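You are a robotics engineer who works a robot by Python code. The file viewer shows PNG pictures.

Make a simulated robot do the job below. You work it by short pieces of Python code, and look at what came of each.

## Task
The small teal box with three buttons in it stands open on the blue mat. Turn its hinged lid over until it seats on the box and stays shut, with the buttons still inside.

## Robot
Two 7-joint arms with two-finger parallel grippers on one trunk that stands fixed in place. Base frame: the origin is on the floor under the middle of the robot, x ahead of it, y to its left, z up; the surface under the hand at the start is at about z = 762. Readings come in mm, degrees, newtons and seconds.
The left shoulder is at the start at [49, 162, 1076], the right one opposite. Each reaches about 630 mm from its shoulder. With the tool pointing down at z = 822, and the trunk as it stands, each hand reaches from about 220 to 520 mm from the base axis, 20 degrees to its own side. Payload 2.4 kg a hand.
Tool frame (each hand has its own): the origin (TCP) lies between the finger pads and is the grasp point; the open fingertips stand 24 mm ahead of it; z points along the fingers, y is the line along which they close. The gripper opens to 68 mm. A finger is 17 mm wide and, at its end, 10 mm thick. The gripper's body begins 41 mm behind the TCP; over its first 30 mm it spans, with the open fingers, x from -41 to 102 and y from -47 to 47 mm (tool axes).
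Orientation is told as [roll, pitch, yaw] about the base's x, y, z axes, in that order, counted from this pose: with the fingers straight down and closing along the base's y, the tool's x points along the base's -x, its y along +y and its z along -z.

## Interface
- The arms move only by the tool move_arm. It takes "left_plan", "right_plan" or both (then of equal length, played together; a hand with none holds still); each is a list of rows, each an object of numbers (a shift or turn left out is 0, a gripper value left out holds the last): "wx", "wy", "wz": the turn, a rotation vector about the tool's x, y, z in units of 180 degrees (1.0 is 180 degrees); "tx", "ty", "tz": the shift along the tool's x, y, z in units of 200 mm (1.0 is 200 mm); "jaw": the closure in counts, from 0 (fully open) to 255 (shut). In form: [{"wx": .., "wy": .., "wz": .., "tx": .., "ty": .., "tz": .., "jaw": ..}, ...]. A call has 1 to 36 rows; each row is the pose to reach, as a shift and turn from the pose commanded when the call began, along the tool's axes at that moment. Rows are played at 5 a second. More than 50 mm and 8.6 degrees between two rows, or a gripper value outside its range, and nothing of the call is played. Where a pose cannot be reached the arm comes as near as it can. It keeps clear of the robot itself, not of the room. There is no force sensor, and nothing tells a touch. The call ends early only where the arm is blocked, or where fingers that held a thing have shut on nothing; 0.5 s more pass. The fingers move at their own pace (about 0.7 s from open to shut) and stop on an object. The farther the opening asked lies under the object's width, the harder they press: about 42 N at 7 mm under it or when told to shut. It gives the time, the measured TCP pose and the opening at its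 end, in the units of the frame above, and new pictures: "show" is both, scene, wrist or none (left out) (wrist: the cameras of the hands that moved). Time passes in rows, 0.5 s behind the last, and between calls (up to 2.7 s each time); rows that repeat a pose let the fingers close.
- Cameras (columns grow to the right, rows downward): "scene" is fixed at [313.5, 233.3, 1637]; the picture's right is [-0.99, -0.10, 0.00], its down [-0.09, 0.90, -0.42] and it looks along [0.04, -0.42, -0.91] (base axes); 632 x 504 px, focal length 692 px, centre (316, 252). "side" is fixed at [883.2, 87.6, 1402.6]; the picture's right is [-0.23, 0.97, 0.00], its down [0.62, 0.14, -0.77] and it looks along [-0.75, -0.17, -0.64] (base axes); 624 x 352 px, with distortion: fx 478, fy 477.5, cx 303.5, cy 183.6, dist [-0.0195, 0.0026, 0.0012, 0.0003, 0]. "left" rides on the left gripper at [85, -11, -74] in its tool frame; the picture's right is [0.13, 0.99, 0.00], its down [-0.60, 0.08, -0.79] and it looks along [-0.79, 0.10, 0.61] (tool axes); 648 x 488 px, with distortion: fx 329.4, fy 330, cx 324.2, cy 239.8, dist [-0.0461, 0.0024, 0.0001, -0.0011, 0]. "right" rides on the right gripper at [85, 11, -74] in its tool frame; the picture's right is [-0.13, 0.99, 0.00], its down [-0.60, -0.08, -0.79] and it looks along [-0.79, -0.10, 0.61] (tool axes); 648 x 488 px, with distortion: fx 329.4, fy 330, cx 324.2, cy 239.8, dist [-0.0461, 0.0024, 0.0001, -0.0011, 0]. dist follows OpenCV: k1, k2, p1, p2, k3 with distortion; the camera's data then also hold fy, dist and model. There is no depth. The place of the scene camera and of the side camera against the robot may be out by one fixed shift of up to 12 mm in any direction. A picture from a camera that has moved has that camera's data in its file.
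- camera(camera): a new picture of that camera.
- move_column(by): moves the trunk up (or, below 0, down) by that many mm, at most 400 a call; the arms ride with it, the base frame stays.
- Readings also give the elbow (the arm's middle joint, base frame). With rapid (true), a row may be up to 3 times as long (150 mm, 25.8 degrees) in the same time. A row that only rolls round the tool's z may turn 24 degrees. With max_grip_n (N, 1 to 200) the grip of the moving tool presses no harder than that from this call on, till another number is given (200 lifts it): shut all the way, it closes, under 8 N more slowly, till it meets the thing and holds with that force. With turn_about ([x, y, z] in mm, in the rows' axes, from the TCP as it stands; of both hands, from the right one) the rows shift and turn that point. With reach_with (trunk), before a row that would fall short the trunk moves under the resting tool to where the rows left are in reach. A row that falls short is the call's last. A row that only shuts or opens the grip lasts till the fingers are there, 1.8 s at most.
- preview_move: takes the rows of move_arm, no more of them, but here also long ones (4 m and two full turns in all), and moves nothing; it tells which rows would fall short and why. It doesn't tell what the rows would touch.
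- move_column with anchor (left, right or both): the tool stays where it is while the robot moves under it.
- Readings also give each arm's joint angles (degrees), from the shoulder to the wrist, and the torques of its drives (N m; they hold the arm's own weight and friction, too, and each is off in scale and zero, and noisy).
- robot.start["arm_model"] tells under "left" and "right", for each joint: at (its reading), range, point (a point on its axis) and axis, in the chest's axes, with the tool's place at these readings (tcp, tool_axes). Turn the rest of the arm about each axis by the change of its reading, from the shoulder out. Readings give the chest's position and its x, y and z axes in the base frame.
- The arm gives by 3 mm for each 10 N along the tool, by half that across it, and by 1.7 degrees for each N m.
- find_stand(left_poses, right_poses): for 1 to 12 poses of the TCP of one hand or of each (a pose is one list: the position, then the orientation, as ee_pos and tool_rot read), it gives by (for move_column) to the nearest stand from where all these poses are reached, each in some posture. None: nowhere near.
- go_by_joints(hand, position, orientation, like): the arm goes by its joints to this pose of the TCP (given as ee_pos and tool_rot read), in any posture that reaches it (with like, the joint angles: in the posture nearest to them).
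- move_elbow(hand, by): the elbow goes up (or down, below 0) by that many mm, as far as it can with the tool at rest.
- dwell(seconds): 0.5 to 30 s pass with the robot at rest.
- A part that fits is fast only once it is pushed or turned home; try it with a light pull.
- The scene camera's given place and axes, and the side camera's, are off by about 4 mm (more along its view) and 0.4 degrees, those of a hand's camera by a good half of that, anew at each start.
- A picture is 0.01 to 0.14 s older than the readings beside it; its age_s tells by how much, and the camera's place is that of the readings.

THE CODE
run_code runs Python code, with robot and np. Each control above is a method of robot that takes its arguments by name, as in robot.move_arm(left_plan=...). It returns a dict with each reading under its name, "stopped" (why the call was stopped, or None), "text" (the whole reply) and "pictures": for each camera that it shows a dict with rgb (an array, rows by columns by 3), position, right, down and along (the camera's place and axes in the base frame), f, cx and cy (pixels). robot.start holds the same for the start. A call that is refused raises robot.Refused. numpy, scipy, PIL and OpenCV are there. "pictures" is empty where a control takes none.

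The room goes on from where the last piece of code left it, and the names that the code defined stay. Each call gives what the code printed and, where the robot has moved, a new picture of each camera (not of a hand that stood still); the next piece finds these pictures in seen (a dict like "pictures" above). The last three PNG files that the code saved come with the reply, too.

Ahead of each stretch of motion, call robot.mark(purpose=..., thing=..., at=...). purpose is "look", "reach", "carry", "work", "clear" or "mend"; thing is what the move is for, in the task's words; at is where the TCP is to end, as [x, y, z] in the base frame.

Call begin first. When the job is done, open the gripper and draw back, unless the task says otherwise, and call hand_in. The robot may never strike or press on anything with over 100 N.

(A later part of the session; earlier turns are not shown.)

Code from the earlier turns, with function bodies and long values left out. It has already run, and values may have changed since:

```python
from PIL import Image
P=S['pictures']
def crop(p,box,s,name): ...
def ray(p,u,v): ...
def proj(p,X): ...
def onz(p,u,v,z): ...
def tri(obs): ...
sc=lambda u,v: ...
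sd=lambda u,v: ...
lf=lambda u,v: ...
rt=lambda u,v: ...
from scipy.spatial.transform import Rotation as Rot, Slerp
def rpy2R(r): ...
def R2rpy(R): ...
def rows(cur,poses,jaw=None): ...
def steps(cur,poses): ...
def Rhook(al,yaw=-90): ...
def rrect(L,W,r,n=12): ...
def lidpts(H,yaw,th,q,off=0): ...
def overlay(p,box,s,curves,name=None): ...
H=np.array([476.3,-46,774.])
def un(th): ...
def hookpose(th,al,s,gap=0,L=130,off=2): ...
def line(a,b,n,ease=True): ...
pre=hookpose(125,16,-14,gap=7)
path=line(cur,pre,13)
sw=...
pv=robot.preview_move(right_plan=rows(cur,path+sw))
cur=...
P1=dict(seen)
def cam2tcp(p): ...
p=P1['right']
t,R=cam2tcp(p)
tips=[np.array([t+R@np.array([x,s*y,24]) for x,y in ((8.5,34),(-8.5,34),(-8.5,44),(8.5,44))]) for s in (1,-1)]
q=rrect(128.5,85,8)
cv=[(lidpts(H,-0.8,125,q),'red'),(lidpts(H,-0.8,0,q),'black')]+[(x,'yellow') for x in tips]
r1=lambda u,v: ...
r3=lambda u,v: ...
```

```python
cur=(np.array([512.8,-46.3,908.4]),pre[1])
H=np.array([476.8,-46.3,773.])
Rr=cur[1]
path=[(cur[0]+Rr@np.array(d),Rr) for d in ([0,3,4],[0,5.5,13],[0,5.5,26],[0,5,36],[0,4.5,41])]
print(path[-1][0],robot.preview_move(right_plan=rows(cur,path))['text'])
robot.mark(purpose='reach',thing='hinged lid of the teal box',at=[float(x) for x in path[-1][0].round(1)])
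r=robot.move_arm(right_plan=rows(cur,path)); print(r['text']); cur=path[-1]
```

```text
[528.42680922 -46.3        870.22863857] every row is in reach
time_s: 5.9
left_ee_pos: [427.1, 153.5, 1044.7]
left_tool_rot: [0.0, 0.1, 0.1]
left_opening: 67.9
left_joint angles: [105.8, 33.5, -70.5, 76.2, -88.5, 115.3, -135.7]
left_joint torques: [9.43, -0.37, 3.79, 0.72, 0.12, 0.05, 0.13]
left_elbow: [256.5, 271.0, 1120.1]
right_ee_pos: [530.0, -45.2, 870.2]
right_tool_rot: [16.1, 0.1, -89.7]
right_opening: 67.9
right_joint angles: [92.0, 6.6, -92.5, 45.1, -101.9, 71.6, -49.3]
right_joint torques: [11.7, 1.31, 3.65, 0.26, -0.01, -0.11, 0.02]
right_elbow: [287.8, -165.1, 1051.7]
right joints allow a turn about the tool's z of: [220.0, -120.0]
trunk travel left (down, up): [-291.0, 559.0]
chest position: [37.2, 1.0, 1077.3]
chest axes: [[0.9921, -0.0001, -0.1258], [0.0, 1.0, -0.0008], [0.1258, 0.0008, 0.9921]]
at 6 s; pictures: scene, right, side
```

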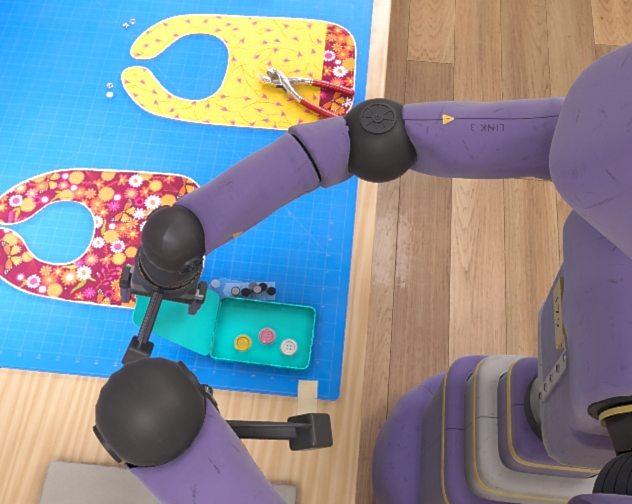

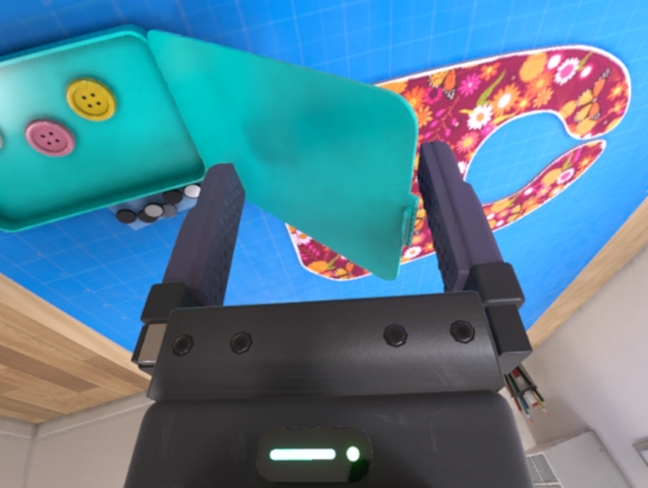

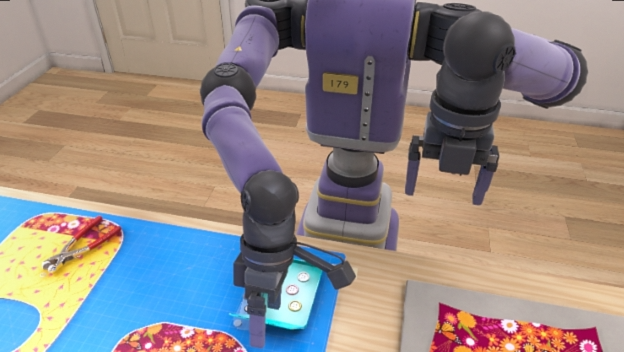

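```python
P2=dict(seen)
cur=(cur[0]+np.array([.6,.3,0]),cur[1]); H[1]=-46.0
al_=lambda th: np.interp(th,[0,60,125],[-3,0,16])
s_=lambda th: np.interp(th,[0,60,90,125],[19,20,21,26])
hp=lambda th,gap=0: hookpose(th,al_(th),s_(th),gap=gap,L=133,off=1)
path=[hp(125.3,2)]+[hp(th) for th in (124,121.5,118,113.5,108.5,103.5,100)]
print(steps(cur,path),robot.preview_move(right_plan=rows(cur,path))['text'])
robot.mark(purpose='work',thing='hinged lid of the teal box',at=[float(x) for x in hp(0)[0].round(1)])
r=robot.move_arm(right_plan=rows(cur,path)); print(r['text']); cur=path[-1]; print(cur[0])
```

```text
[(4.8, 0.0), (4.7, 0.2), (6.4, 0.6), (8.9, 0.9), (11.3, 1.1), (12.5, 1.2), (12.3, 1.2), (8.5, 0.9)] every row is in reach
time_s: 8.0
left_ee_pos: [427.2, 153.4, 1044.6]
left_tool_rot: [0.0, 0.1, 0.1]
left_opening: 67.9
left_joint angles: [105.8, 33.5, -70.5, 76.1, -88.5, 115.3, -135.8]
left_joint torques: [9.44, -0.79, 3.82, 0.68, 0.11, 0.04, 0.1]
left_elbow: [257.5, 273.9, 1117.0]
right_ee_pos: [465.8, -45.8, 900.6]
right_tool_rot: [10.1, -0.4, -89.9]
right_opening: 67.9
right_joint angles: [96.5, 18.6, -91.7, 74.4, -98.7, 82.5, -33.5]
right_joint torques: [10.67, 1.9, 4.51, 0.33, 0.01, 0.02, -0.01]
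right_elbow: [285.6, -213.1, 1074.0]
right joints allow a turn about the tool's z of: [210.0, -130.0]
trunk travel left (down, up): [-291.0, 559.0]
chest position: [37.0, 0.9, 1077.3]
chest axes: [[0.9921, -0.0001, -0.1256], [0.0, 1.0, -0.0007], [0.1256, 0.0007, 0.9921]]
[467.11210009 -46.         899.53995546]
at 8 s; pictures: scene, right, side
```

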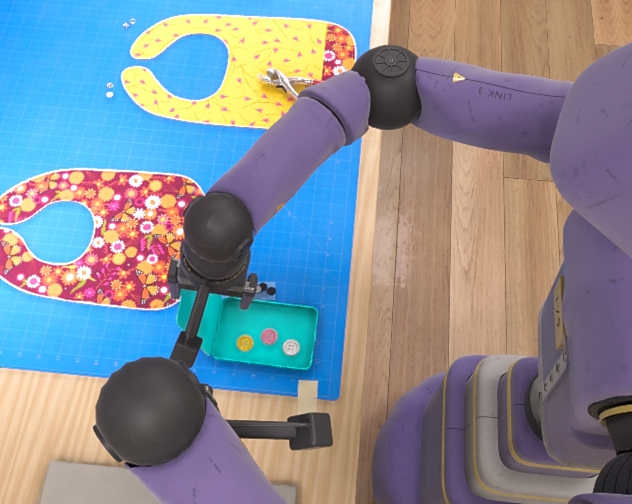

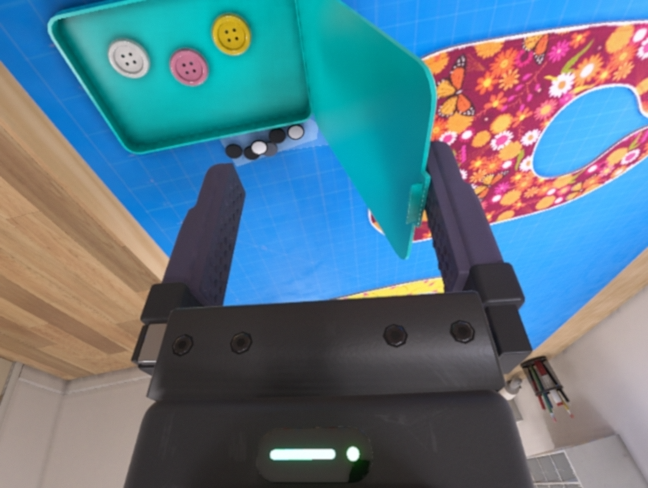

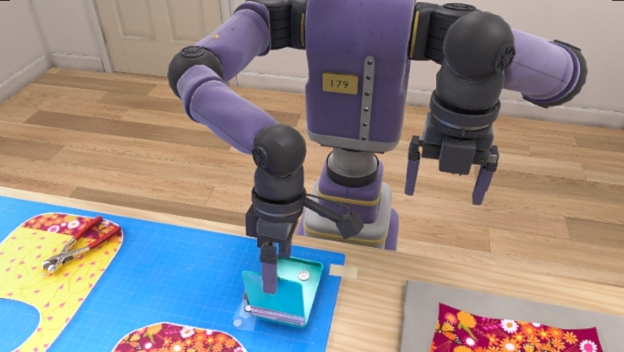

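```python
P3=dict(seen)
q=rrect(129,85,8)
cv=[(lidpts(H,-0.8,100,q),'red'),(lidpts(H,-0.8,0,q),'black')]
overlay(P3['right'],(20,0,480,280),3,cv,'a.png')
overlay(P3['scene'],(120,240,340,400),5,[],'b.png')
overlay(P3['side'],(215,240,355,352),8,[],'c.png')
print(cam2tcp(P3['right'])[0],cam2tcp(P2['right'])[0])
```

```text
[465.57232862 -45.97685192 900.23430646] [528.59800462 -45.53397232 870.58122121]
at 8 s; pictures: a.png, b.png, c.png
```

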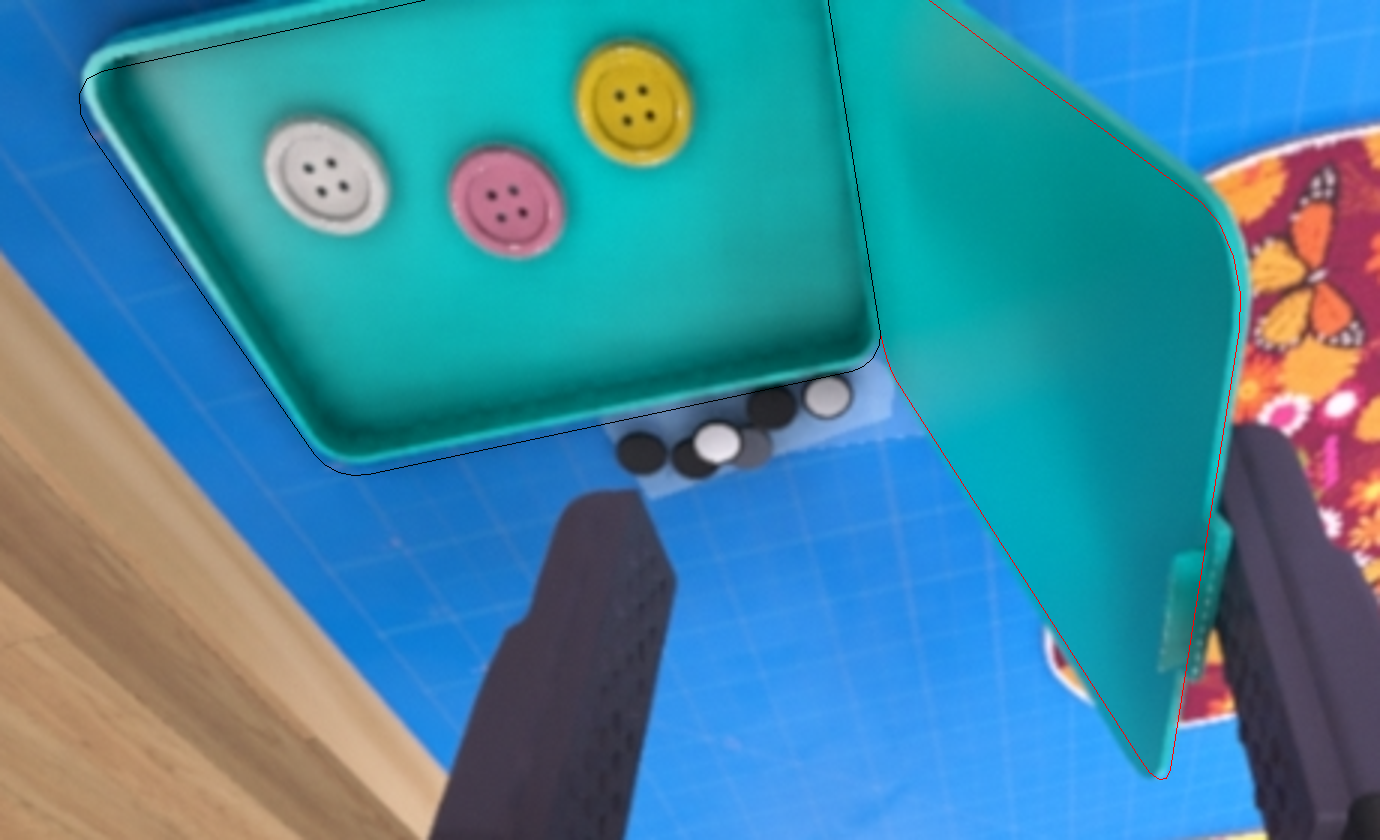

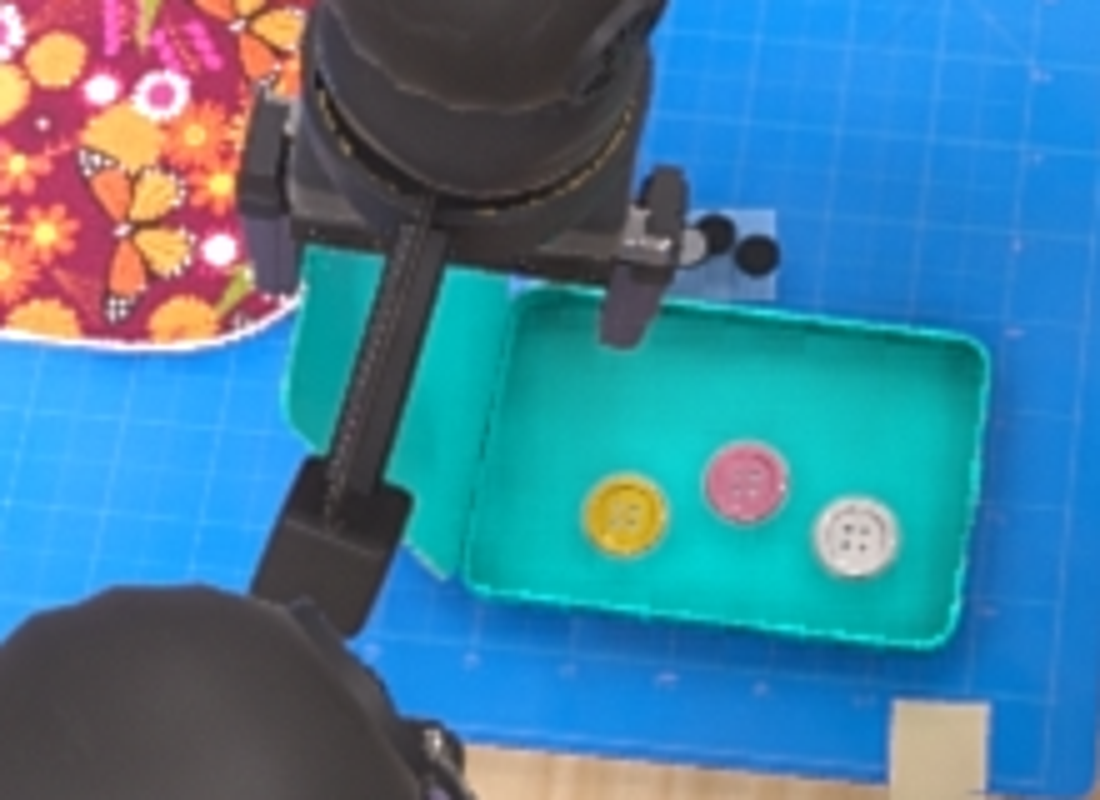

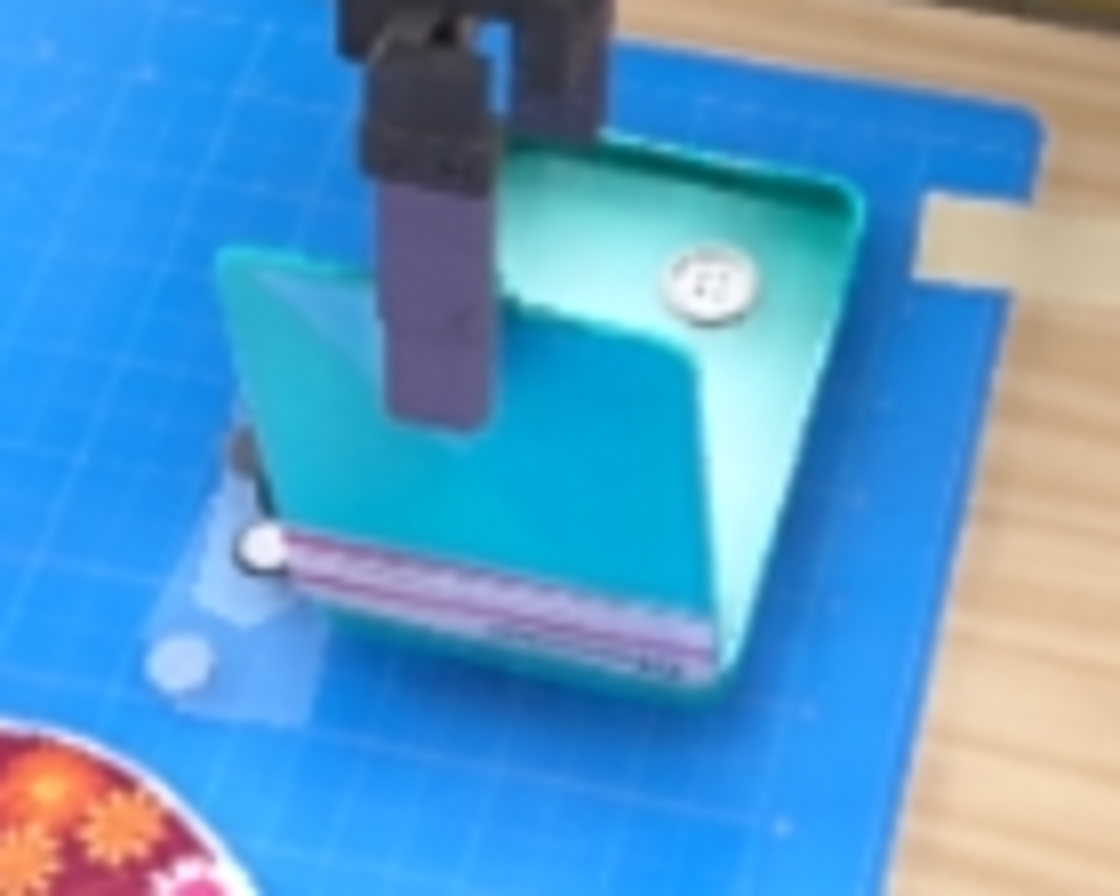

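```python
H0=H.copy(); H1=np.array([474.5,-46,771.5])
s_=lambda th: np.interp(th,[0,60,88,100],[21,20.5,20,22.4])
path=[]
for th in (97,92,86,79,71,63,55,47,39,31,24,18,13,10):
    f=np.clip((100-th)/25,0,1); H=H0+(H1-H0)*f
    path.append(hp(th))
print(steps(cur,path),robot.preview_move(right_plan=rows(cur,path))['text'])
robot.mark(purpose='work',thing='hinged lid of the teal box',at=[float(x) for x in hp(0)[0].round(1)])
r=robot.move_arm(right_plan=rows(cur,path)); print(r['text']); cur=path[-1]; print(cur[0])
```

```text
[(7.6, 0.7), (12.5, 1.2), (14.6, 1.5), (14.6, 1.7), (15.1, 2.0), (14.5, 2.0), (15.0, 1.0), (15.4, 0.4), (15.4, 0.4), (15.4, 0.4), (13.5, 0.3), (11.5, 0.3), (9.6, 0.3), (5.8, 0.1)] every row is in reach
time_s: 11.9
left_ee_pos: [427.1, 153.1, 1044.7]
left_tool_rot: [0.0, 0.1, 0.1]
left_opening: 67.9
left_joint angles: [105.8, 33.4, -70.6, 76.0, -88.5, 115.3, -135.9]
left_joint torques: [9.32, -0.19, 3.77, 0.8, 0.14, 0.04, 0.13]
left_elbow: [257.6, 272.1, 1118.4]
right_ee_pos: [332.0, -45.9, 817.8]
right_tool_rot: [-2.1, -0.1, -89.9]
right_opening: 67.9
right_joint angles: [86.0, 28.5, -98.2, 105.6, -101.2, 80.3, -11.5]
right_joint torques: [8.07, 0.54, 4.31, 0.74, 0.03, -0.11, -0.01]
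right_elbow: [268.4, -252.9, 1030.8]
right joints allow a turn about the tool's z of: [190.0, -160.0]
trunk travel left (down, up): [-291.0, 559.0]
chest position: [36.0, 0.5, 1078.7]
chest axes: [[0.9922, -0.0001, -0.1251], [0.0, 1.0, -0.0005], [0.1251, 0.0005, 0.9922]]
[331.37233829 -46.         817.40809082]
at 12 s; pictures: scene, right, side
```

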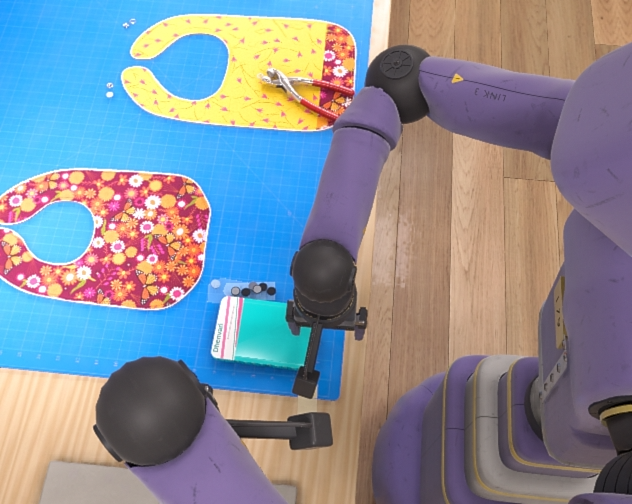

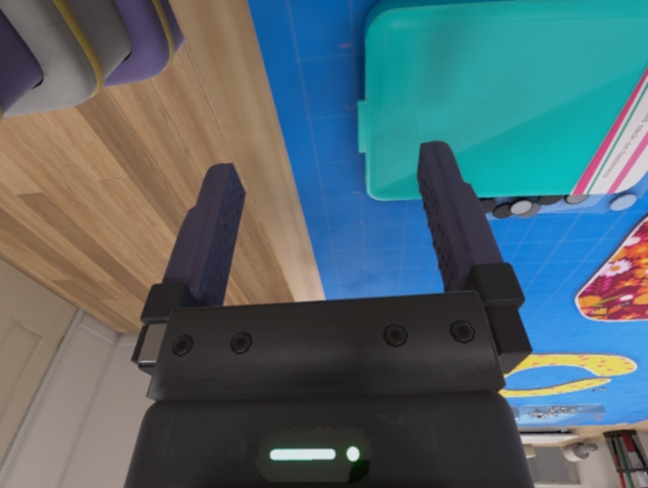

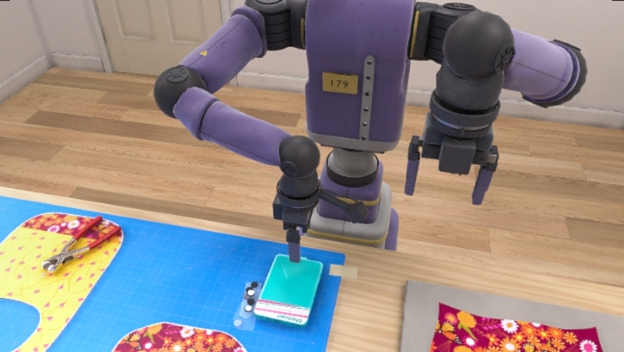

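```python
P4=dict(seen)
p=P4['right']; t,R=cam2tcp(p); print(t)
tips=[np.array([t+R@np.array([x,s*y,24]) for x,y in ((8.5,34),(-8.5,34),(-8.5,44),(8.5,44))]) for s in (1,-1)]
cv=[(lidpts(H,-0.8,10,q,1),'red'),(lidpts(H,-0.8,0,q,1),'black')]+[(x,'yellow') for x in tips]
overlay(P4['right'],(320,0,648,260),4,cv,'a.png')
overlay(P4['scene'],(170,260,390,420),5,[],'b.png')
overlay(P4['side'],(215,230,355,342),8,[],'c.png')
```

```text
[331.89037138 -46.61551563 818.89043423]
at 12 s; pictures: a.png, b.png, c.png
```

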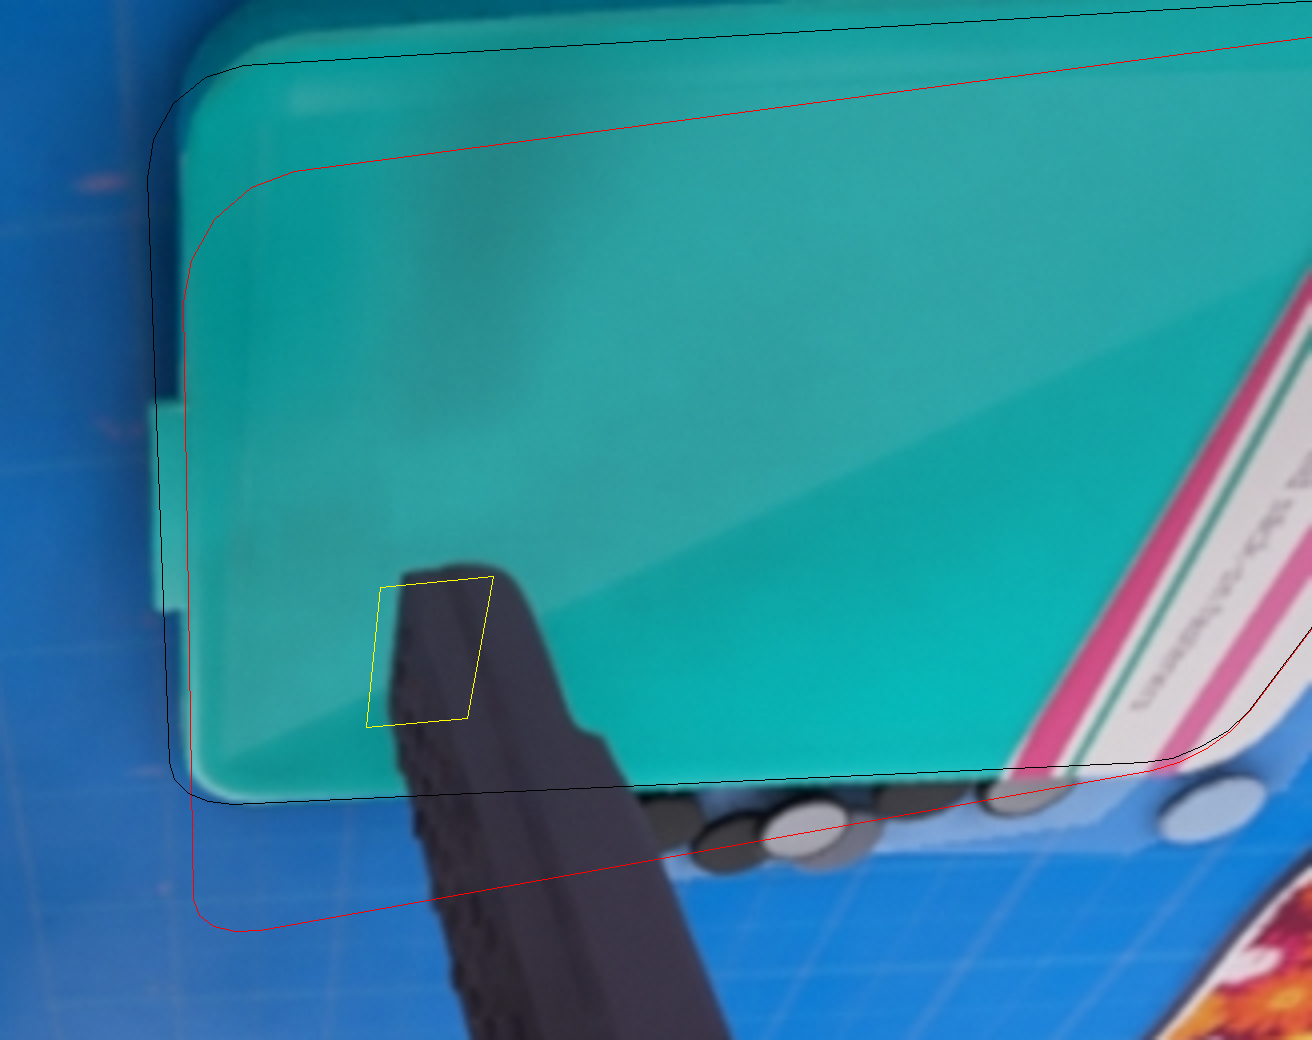

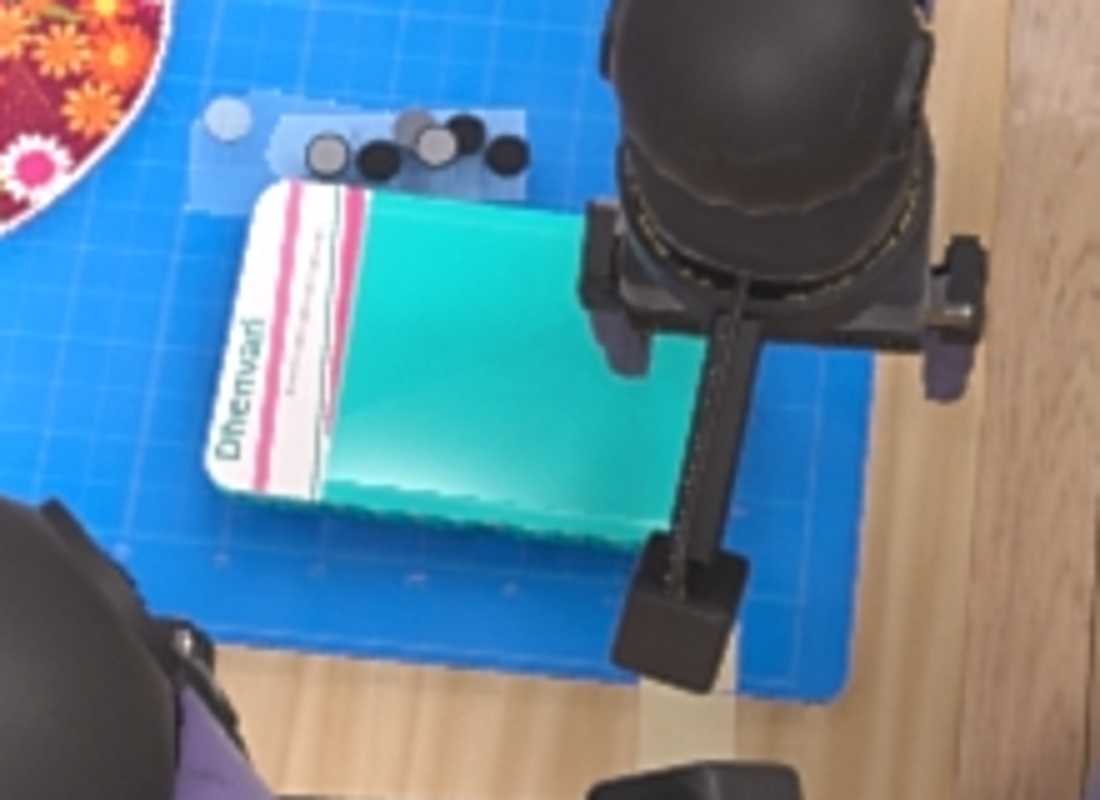

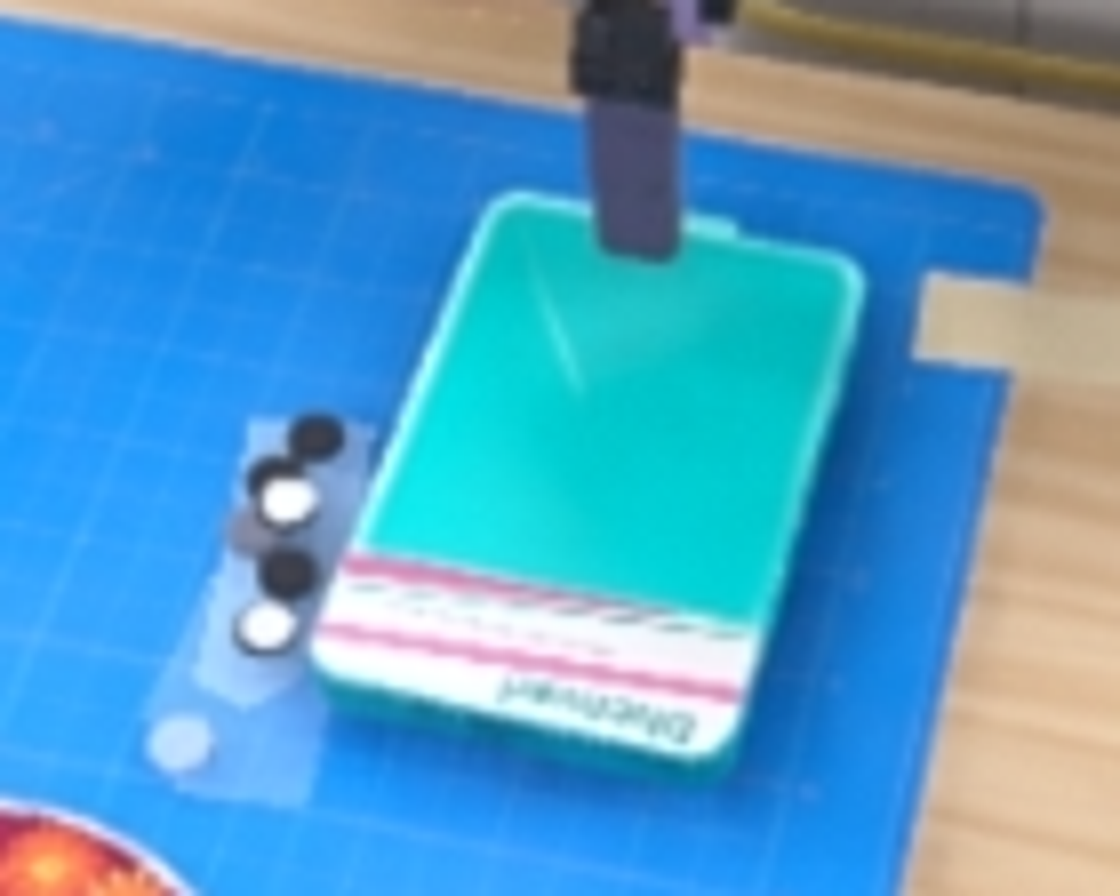

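```python
Rp=Rhook(-2)
path=[(cur[0]+np.array(d),Rp) for d in ([-3,0,-7],[-5.5,0,-13],[-6,0,-17],[-6,0,-20],[-6,0,-22],[-6,0,-23.5])]
print(robot.preview_move(right_plan=rows(cur,path))['text'])
robot.mark(purpose='work',thing='hinged lid of the teal box',at=[float(x) for x in path[-1][0].round(1)])
r=robot.move_arm(right_plan=rows(cur,path)); print(r['text']); cur=path[-1]; print(cur[0])
```

```text
every row is in reach
time_s: 13.3
left_ee_pos: [426.6, 153.2, 1044.4]
left_tool_rot: [0.0, 0.1, 0.1]
left_opening: 67.9
left_joint angles: [105.7, 33.3, -70.7, 75.6, -88.7, 115.2, -136.1]
left_joint torques: [8.92, -0.85, 3.61, 0.6, 0.03, -0.04, 0.11]
left_elbow: [257.6, 272.1, 1118.4]
right_ee_pos: [326.9, -44.2, 798.8]
right_tool_rot: [-1.0, -0.1, -89.9]
right_opening: 67.8
right_joint angles: [83.4, 28.1, -100.1, 105.9, -105.5, 78.0, -9.6]
right_joint torques: [2.78, 0.44, 1.06, 0.41, 0.31, -0.21, 0.0]
right_elbow: [267.0, -252.1, 1021.3]
right joints allow a turn about the tool's z of: [190.0, -160.0]
trunk travel left (down, up): [-291.0, 559.0]
chest position: [33.7, 0.8, 1078.8]
chest axes: [[0.9924, -0.0001, -0.1232], [0.0001, 1.0, -0.0003], [0.1232, 0.0003, 0.9924]]
[325.37233829 -46.         793.90809082]
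at 13 s; pictures: scene, right, side
```

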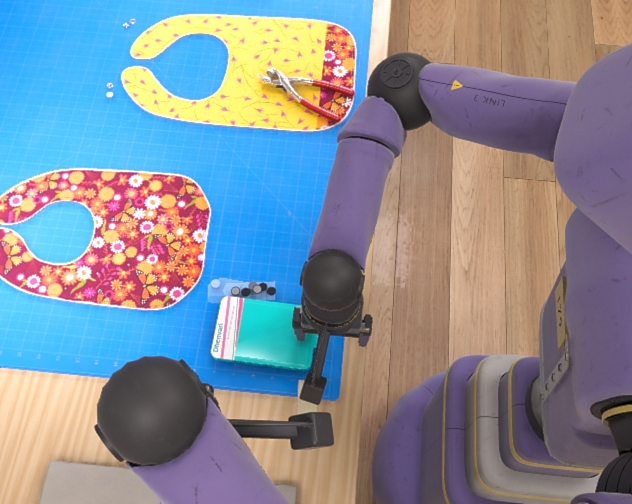

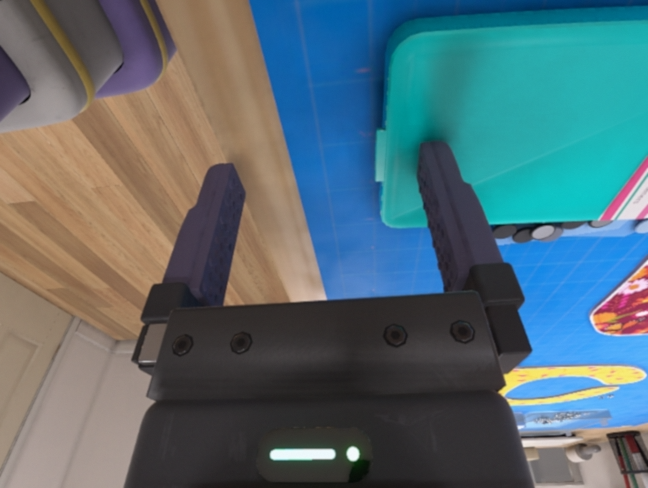

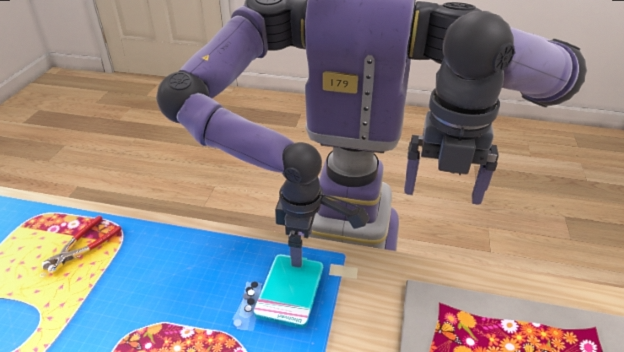

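```python
P5=dict(seen)
overlay(P5['right'],(360,0,648,240),5,[],'a.png')
def pair(ims,name):
    im=Image.new('RGB',(sum(i.width for i in ims),ims[0].height));x=0
    for i in ims: im.paste(i,(x,0));x+=i.width
    im.save(name)
pair([overlay(Q['side'],(248,245,330,332),9,[]) for Q in (P4,P5)],'b.png')
pair([overlay(Q['scene'],(205,290,325,380),6,[]) for Q in (P4,P5)],'c.png')
for Q in (P3,P4,P5):
    g=Q['side']['rgb'].astype(float); d=g[...,1]-g[...,2]
    print([ (u,d[252:266,u].round(0).tolist()) for u in (281,)]); print(d[256:268,313].round(0))
```

```text
[(281, [-24.0, -27.0, -26.0, -23.0, -18.0, -10.0, -5.0, -3.0, -1.0, -1.0, -2.0, -1.0, -2.0, -2.0])]
[-89. -89. -85. -76. -59. -34. -14.  -3.   1.   0.  -1.  -1.]
[(281, [-79.0, -62.0, -37.0, -17.0, -6.0, -3.0, -3.0, -2.0, -2.0, -2.0, -3.0, -3.0, -2.0, -2.0])]
[-82. -81. -77. -66. -44. -22.  -9.  -5.  -4.  -3.  -2.  -2.]
[(281, [-81.0, -68.0, -46.0, -23.0, -9.0, -5.0, -4.0, -3.0, -4.0, -3.0, -2.0, -2.0, -2.0, -3.0])]
[-80. -80. -78. -66. -45. -23.  -9.  -4.  -2.  -2.  -2.  -2.]
at 13 s; pictures: a.png, b.png, c.png
```

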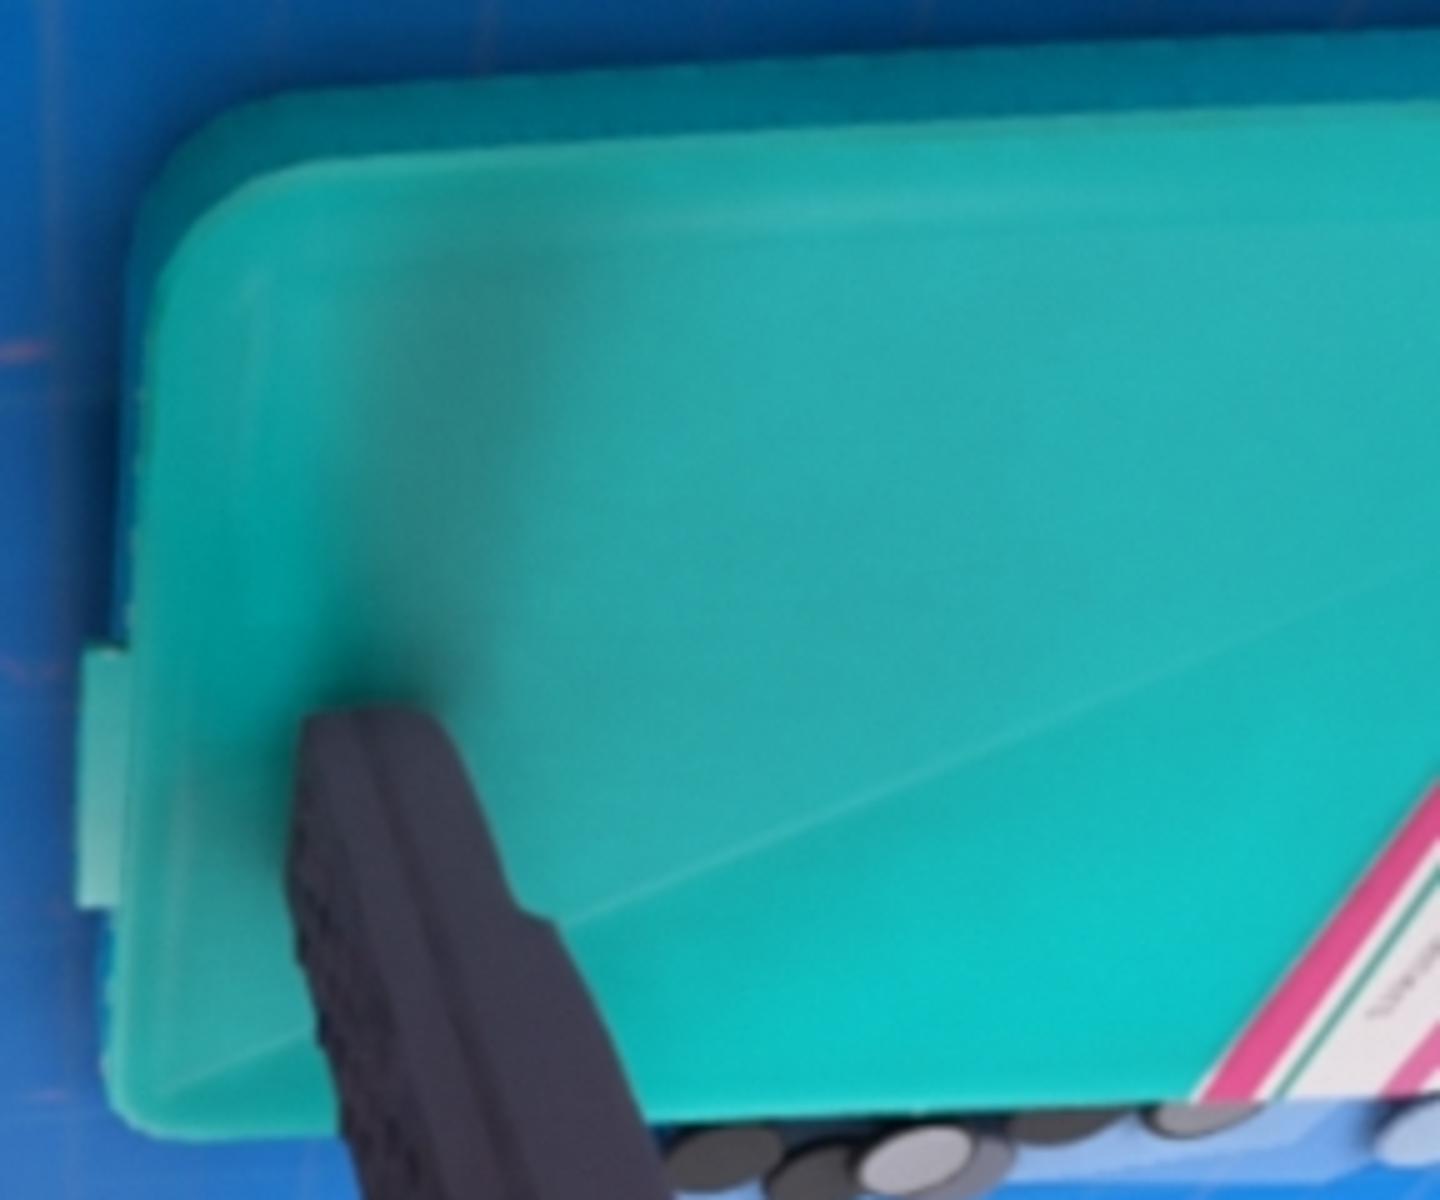

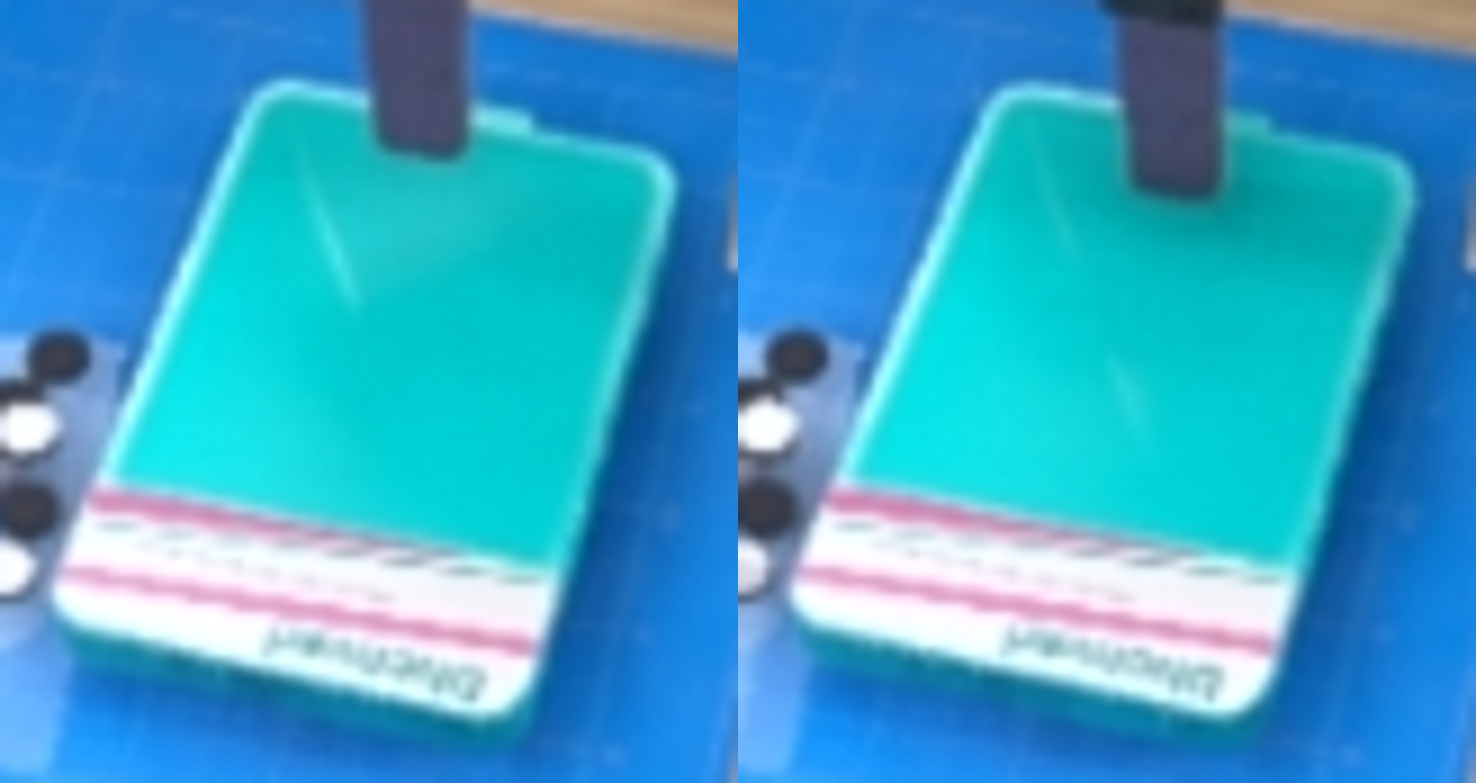

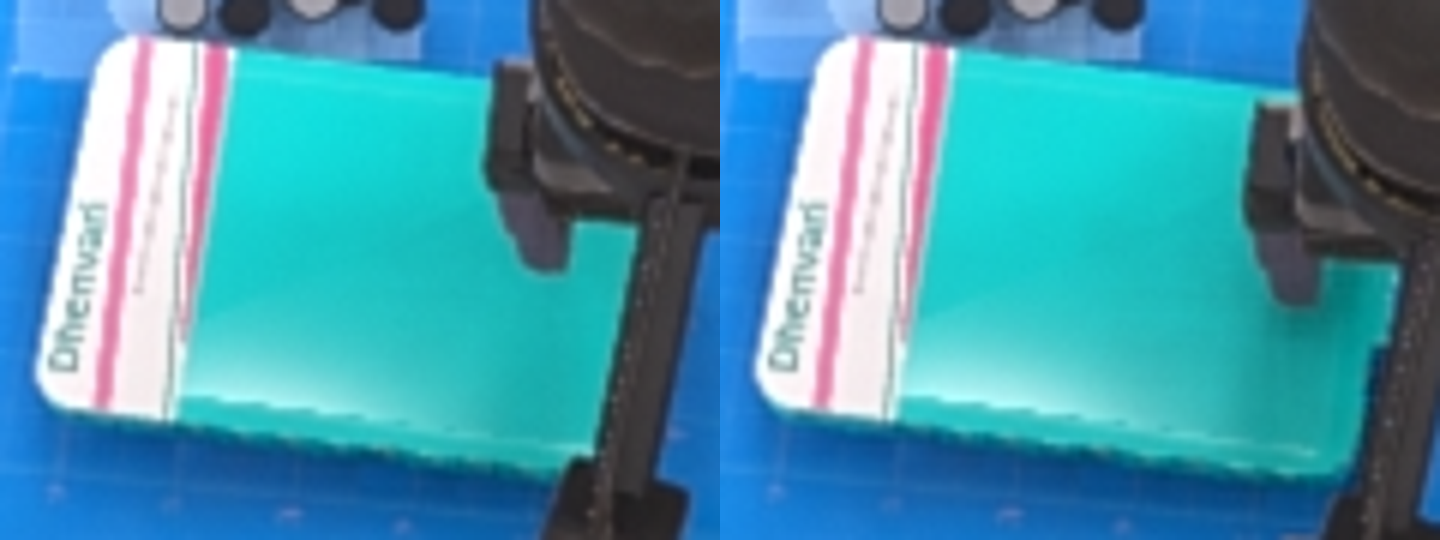

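```python
from scipy.ndimage import gaussian_filter1d
p=P5['right']; g=p['rgb'].astype(float)[...,1]
def sub(d,i):
    a,b,c=d[i-1:i+2]; return i+.5*(a-c)/(a-2*b+c)
for u in range(430,645,30):
    col=g[:50,u-3:u+4].mean(1); d=gaussian_filter1d(col,.8,order=1)
    vb=np.interp(u,[426,640],[18,5.5]); vt=np.interp(u,[426,640],[31.5,20])
    ib=int(vb)-3+np.argmax(d[int(vb)-3:int(vb)+4]); it=int(vt)-3+np.argmax(d[int(vt)-3:int(vt)+4])
    B=onz(p,u,sub(d,ib),762); o,rr=ray(p,u,sub(d,it)); T=o+rr*(B[1]-o[1])/rr[1]
    print(u,B.round(1),T.round(1))
im=overlay(p,(375,0,648,70),5,[]); a=np.array(im).astype(float); a=np.clip((a-a.mean((0,1)))*2+128,0,255).astype(np.uint8); Image.fromarray(a).save('a.png')
```

```text
430 [ 3.63e+02 -1.00e-01  7.62e+02] [ 3.611e+02 -1.000e-01  7.723e+02]
460 [ 3.72e+02 -4.00e-01  7.62e+02] [ 3.695e+02 -4.000e-01  7.724e+02]
490 [380.9  -0.8 762. ] [377.9  -0.8 772.2]
520 [389.9  -1.1 762. ] [386.3  -1.1 772.2]
550 [398.8  -1.4 762. ] [394.7  -1.4 772.1]
580 [407.8  -1.7 762. ] [403.1  -1.7 772.2]
610 [416.9  -2.  762. ] [411.6  -2.  772.1]
640 [426.   -2.3 762. ] [420.2  -2.3 772.2]
at 13 s; pictures: a.png
```

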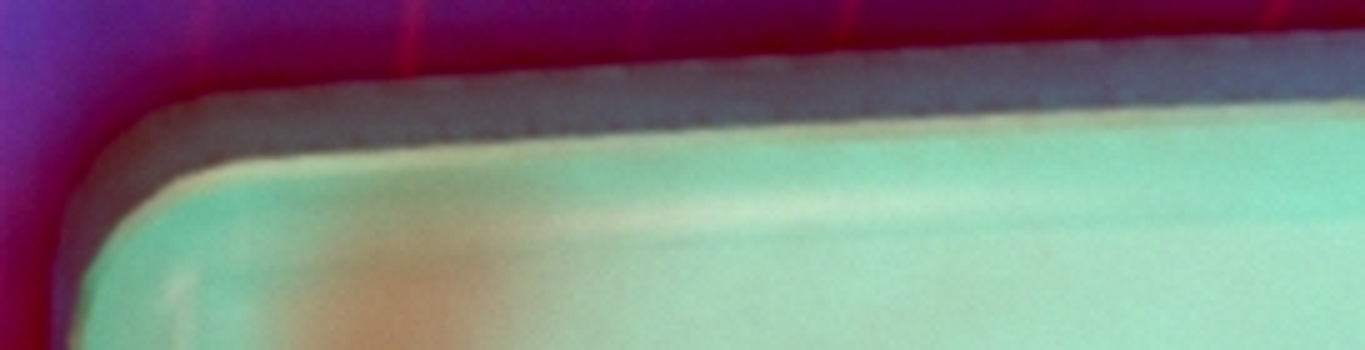

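```python
path=[(cur[0]+np.array(d),Rp) for d in ([0,0,8],[0,0,26],[0,-5,55],[0,-13,85],[0,-20,107],[0,-23,116])]
print(robot.preview_move(right_plan=rows(cur,path))['text'])
robot.mark(purpose='clear',thing='teal box',at=[float(x) for x in path[-1][0].round(1)])
r=robot.move_arm(right_plan=rows(cur,path,jaw=0)); print(r['text']); cur=path[-1]
```

```text
every row is in reach
time_s: 15.0
left_ee_pos: [425.9, 154.2, 1045.0]
left_tool_rot: [0.0, 0.1, 0.1]
left_opening: 67.9
left_joint angles: [105.8, 33.4, -70.6, 75.9, -88.6, 115.3, -135.9]
left_joint torques: [9.71, -0.33, 3.82, 1.04, 0.1, 0.06, 0.16]
left_elbow: [257.6, 272.1, 1118.4]
right_ee_pos: [325.8, -68.5, 910.7]
right_tool_rot: [-1.8, -0.1, -89.9]
right_opening: 67.9
right_joint angles: [96.7, 35.6, -89.5, 114.9, -88.4, 90.8, -10.8]
right_joint torques: [8.64, 0.48, 4.43, 0.2, 0.1, 0.1, 0.03]
right_elbow: [259.0, -277.5, 1075.6]
right joints allow a turn about the tool's z of: [180.0, -160.0]
trunk travel left (down, up): [-291.0, 559.0]
chest position: [36.0, 0.9, 1078.4]
chest axes: [[0.9922, 0.0, -0.125], [0.0, 1.0, -0.0002], [0.125, 0.0002, 0.9922]]
at 15 s; pictures: scene, right, side
```

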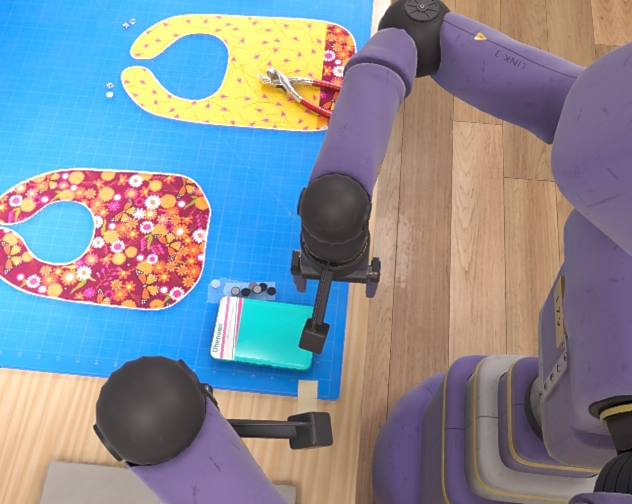

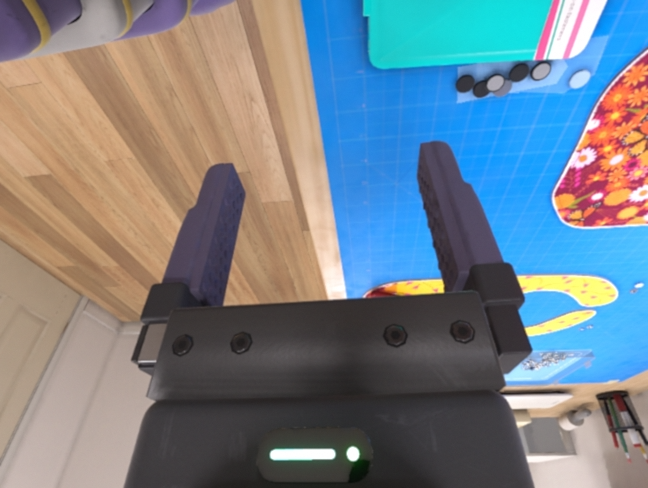

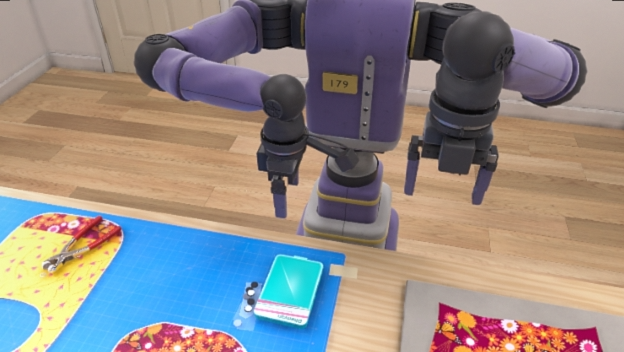

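```python
P6=dict(seen)
pair([overlay(Q['side'],(248,245,330,332),6,[]) for Q in (P4,P5,P6)],'b.png')
pair([overlay(Q['scene'],(205,290,325,380),6,[]) for Q in (P5,P6)],'c.png')
for nm,Q in (('fallen',P4),('pressed',P5),('free',P6)):
    g=Q['side']['rgb'].astype(float)[...,1]; out=[]
    for u in list(range(279,286))+list(range(311,319)):
        v0=int(np.interp(u,[279,318],[253.5,261])); d=gaussian_filter1d(g[:,u],.8,order=1); i=v0-3+np.argmax(d[v0-3:v0+4]); out.append(sub(d,i))
    print(nm,np.mean(out[:7]).round(2),np.mean(out[7:]).round(2))
```

```text
fallen 253.57 260.12
pressed 253.87 260.28
free 253.97 260.36
at 15 s; pictures: b.png, c.png
```

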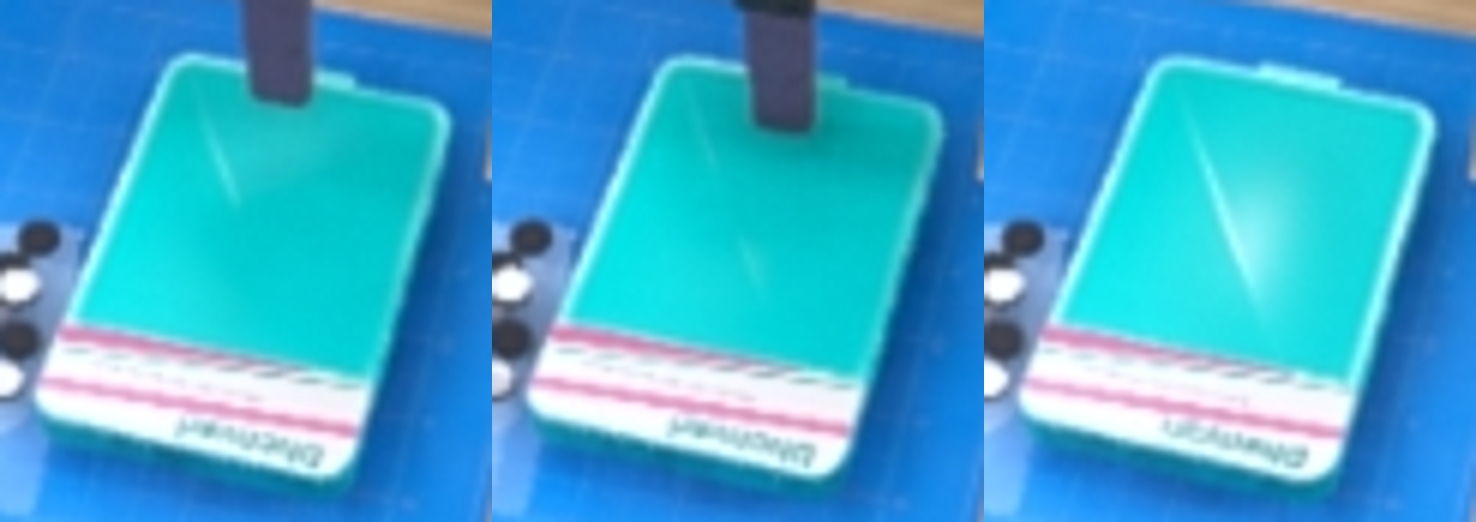

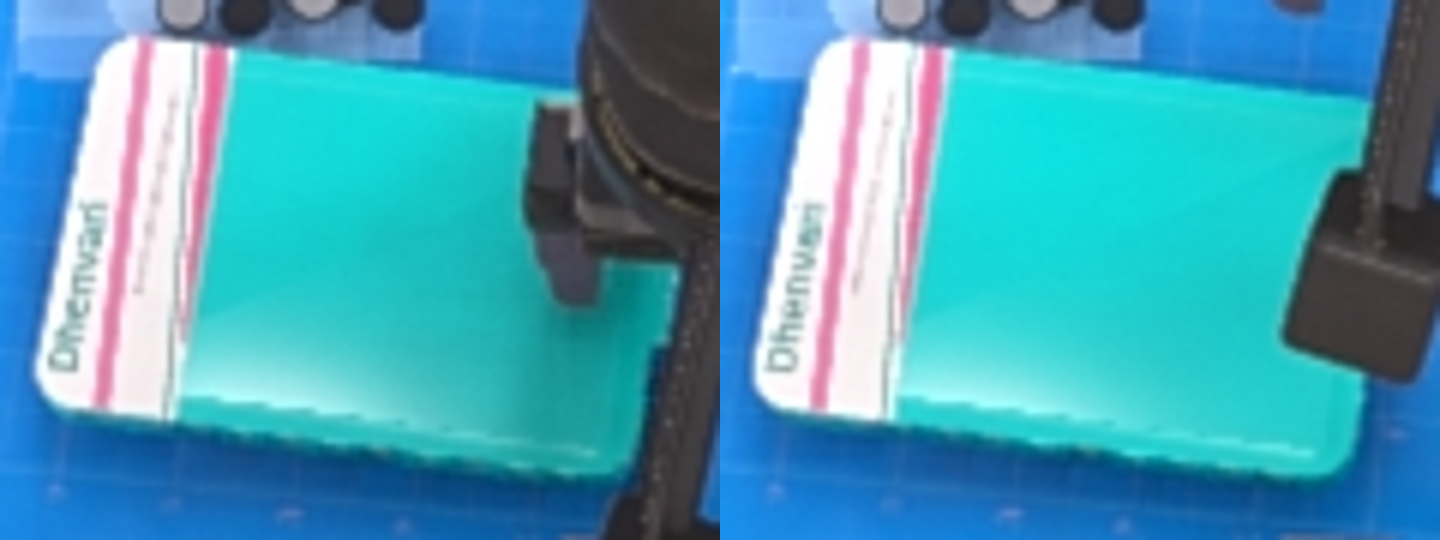

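Request:
hand_in()

```text
Handed in.
```

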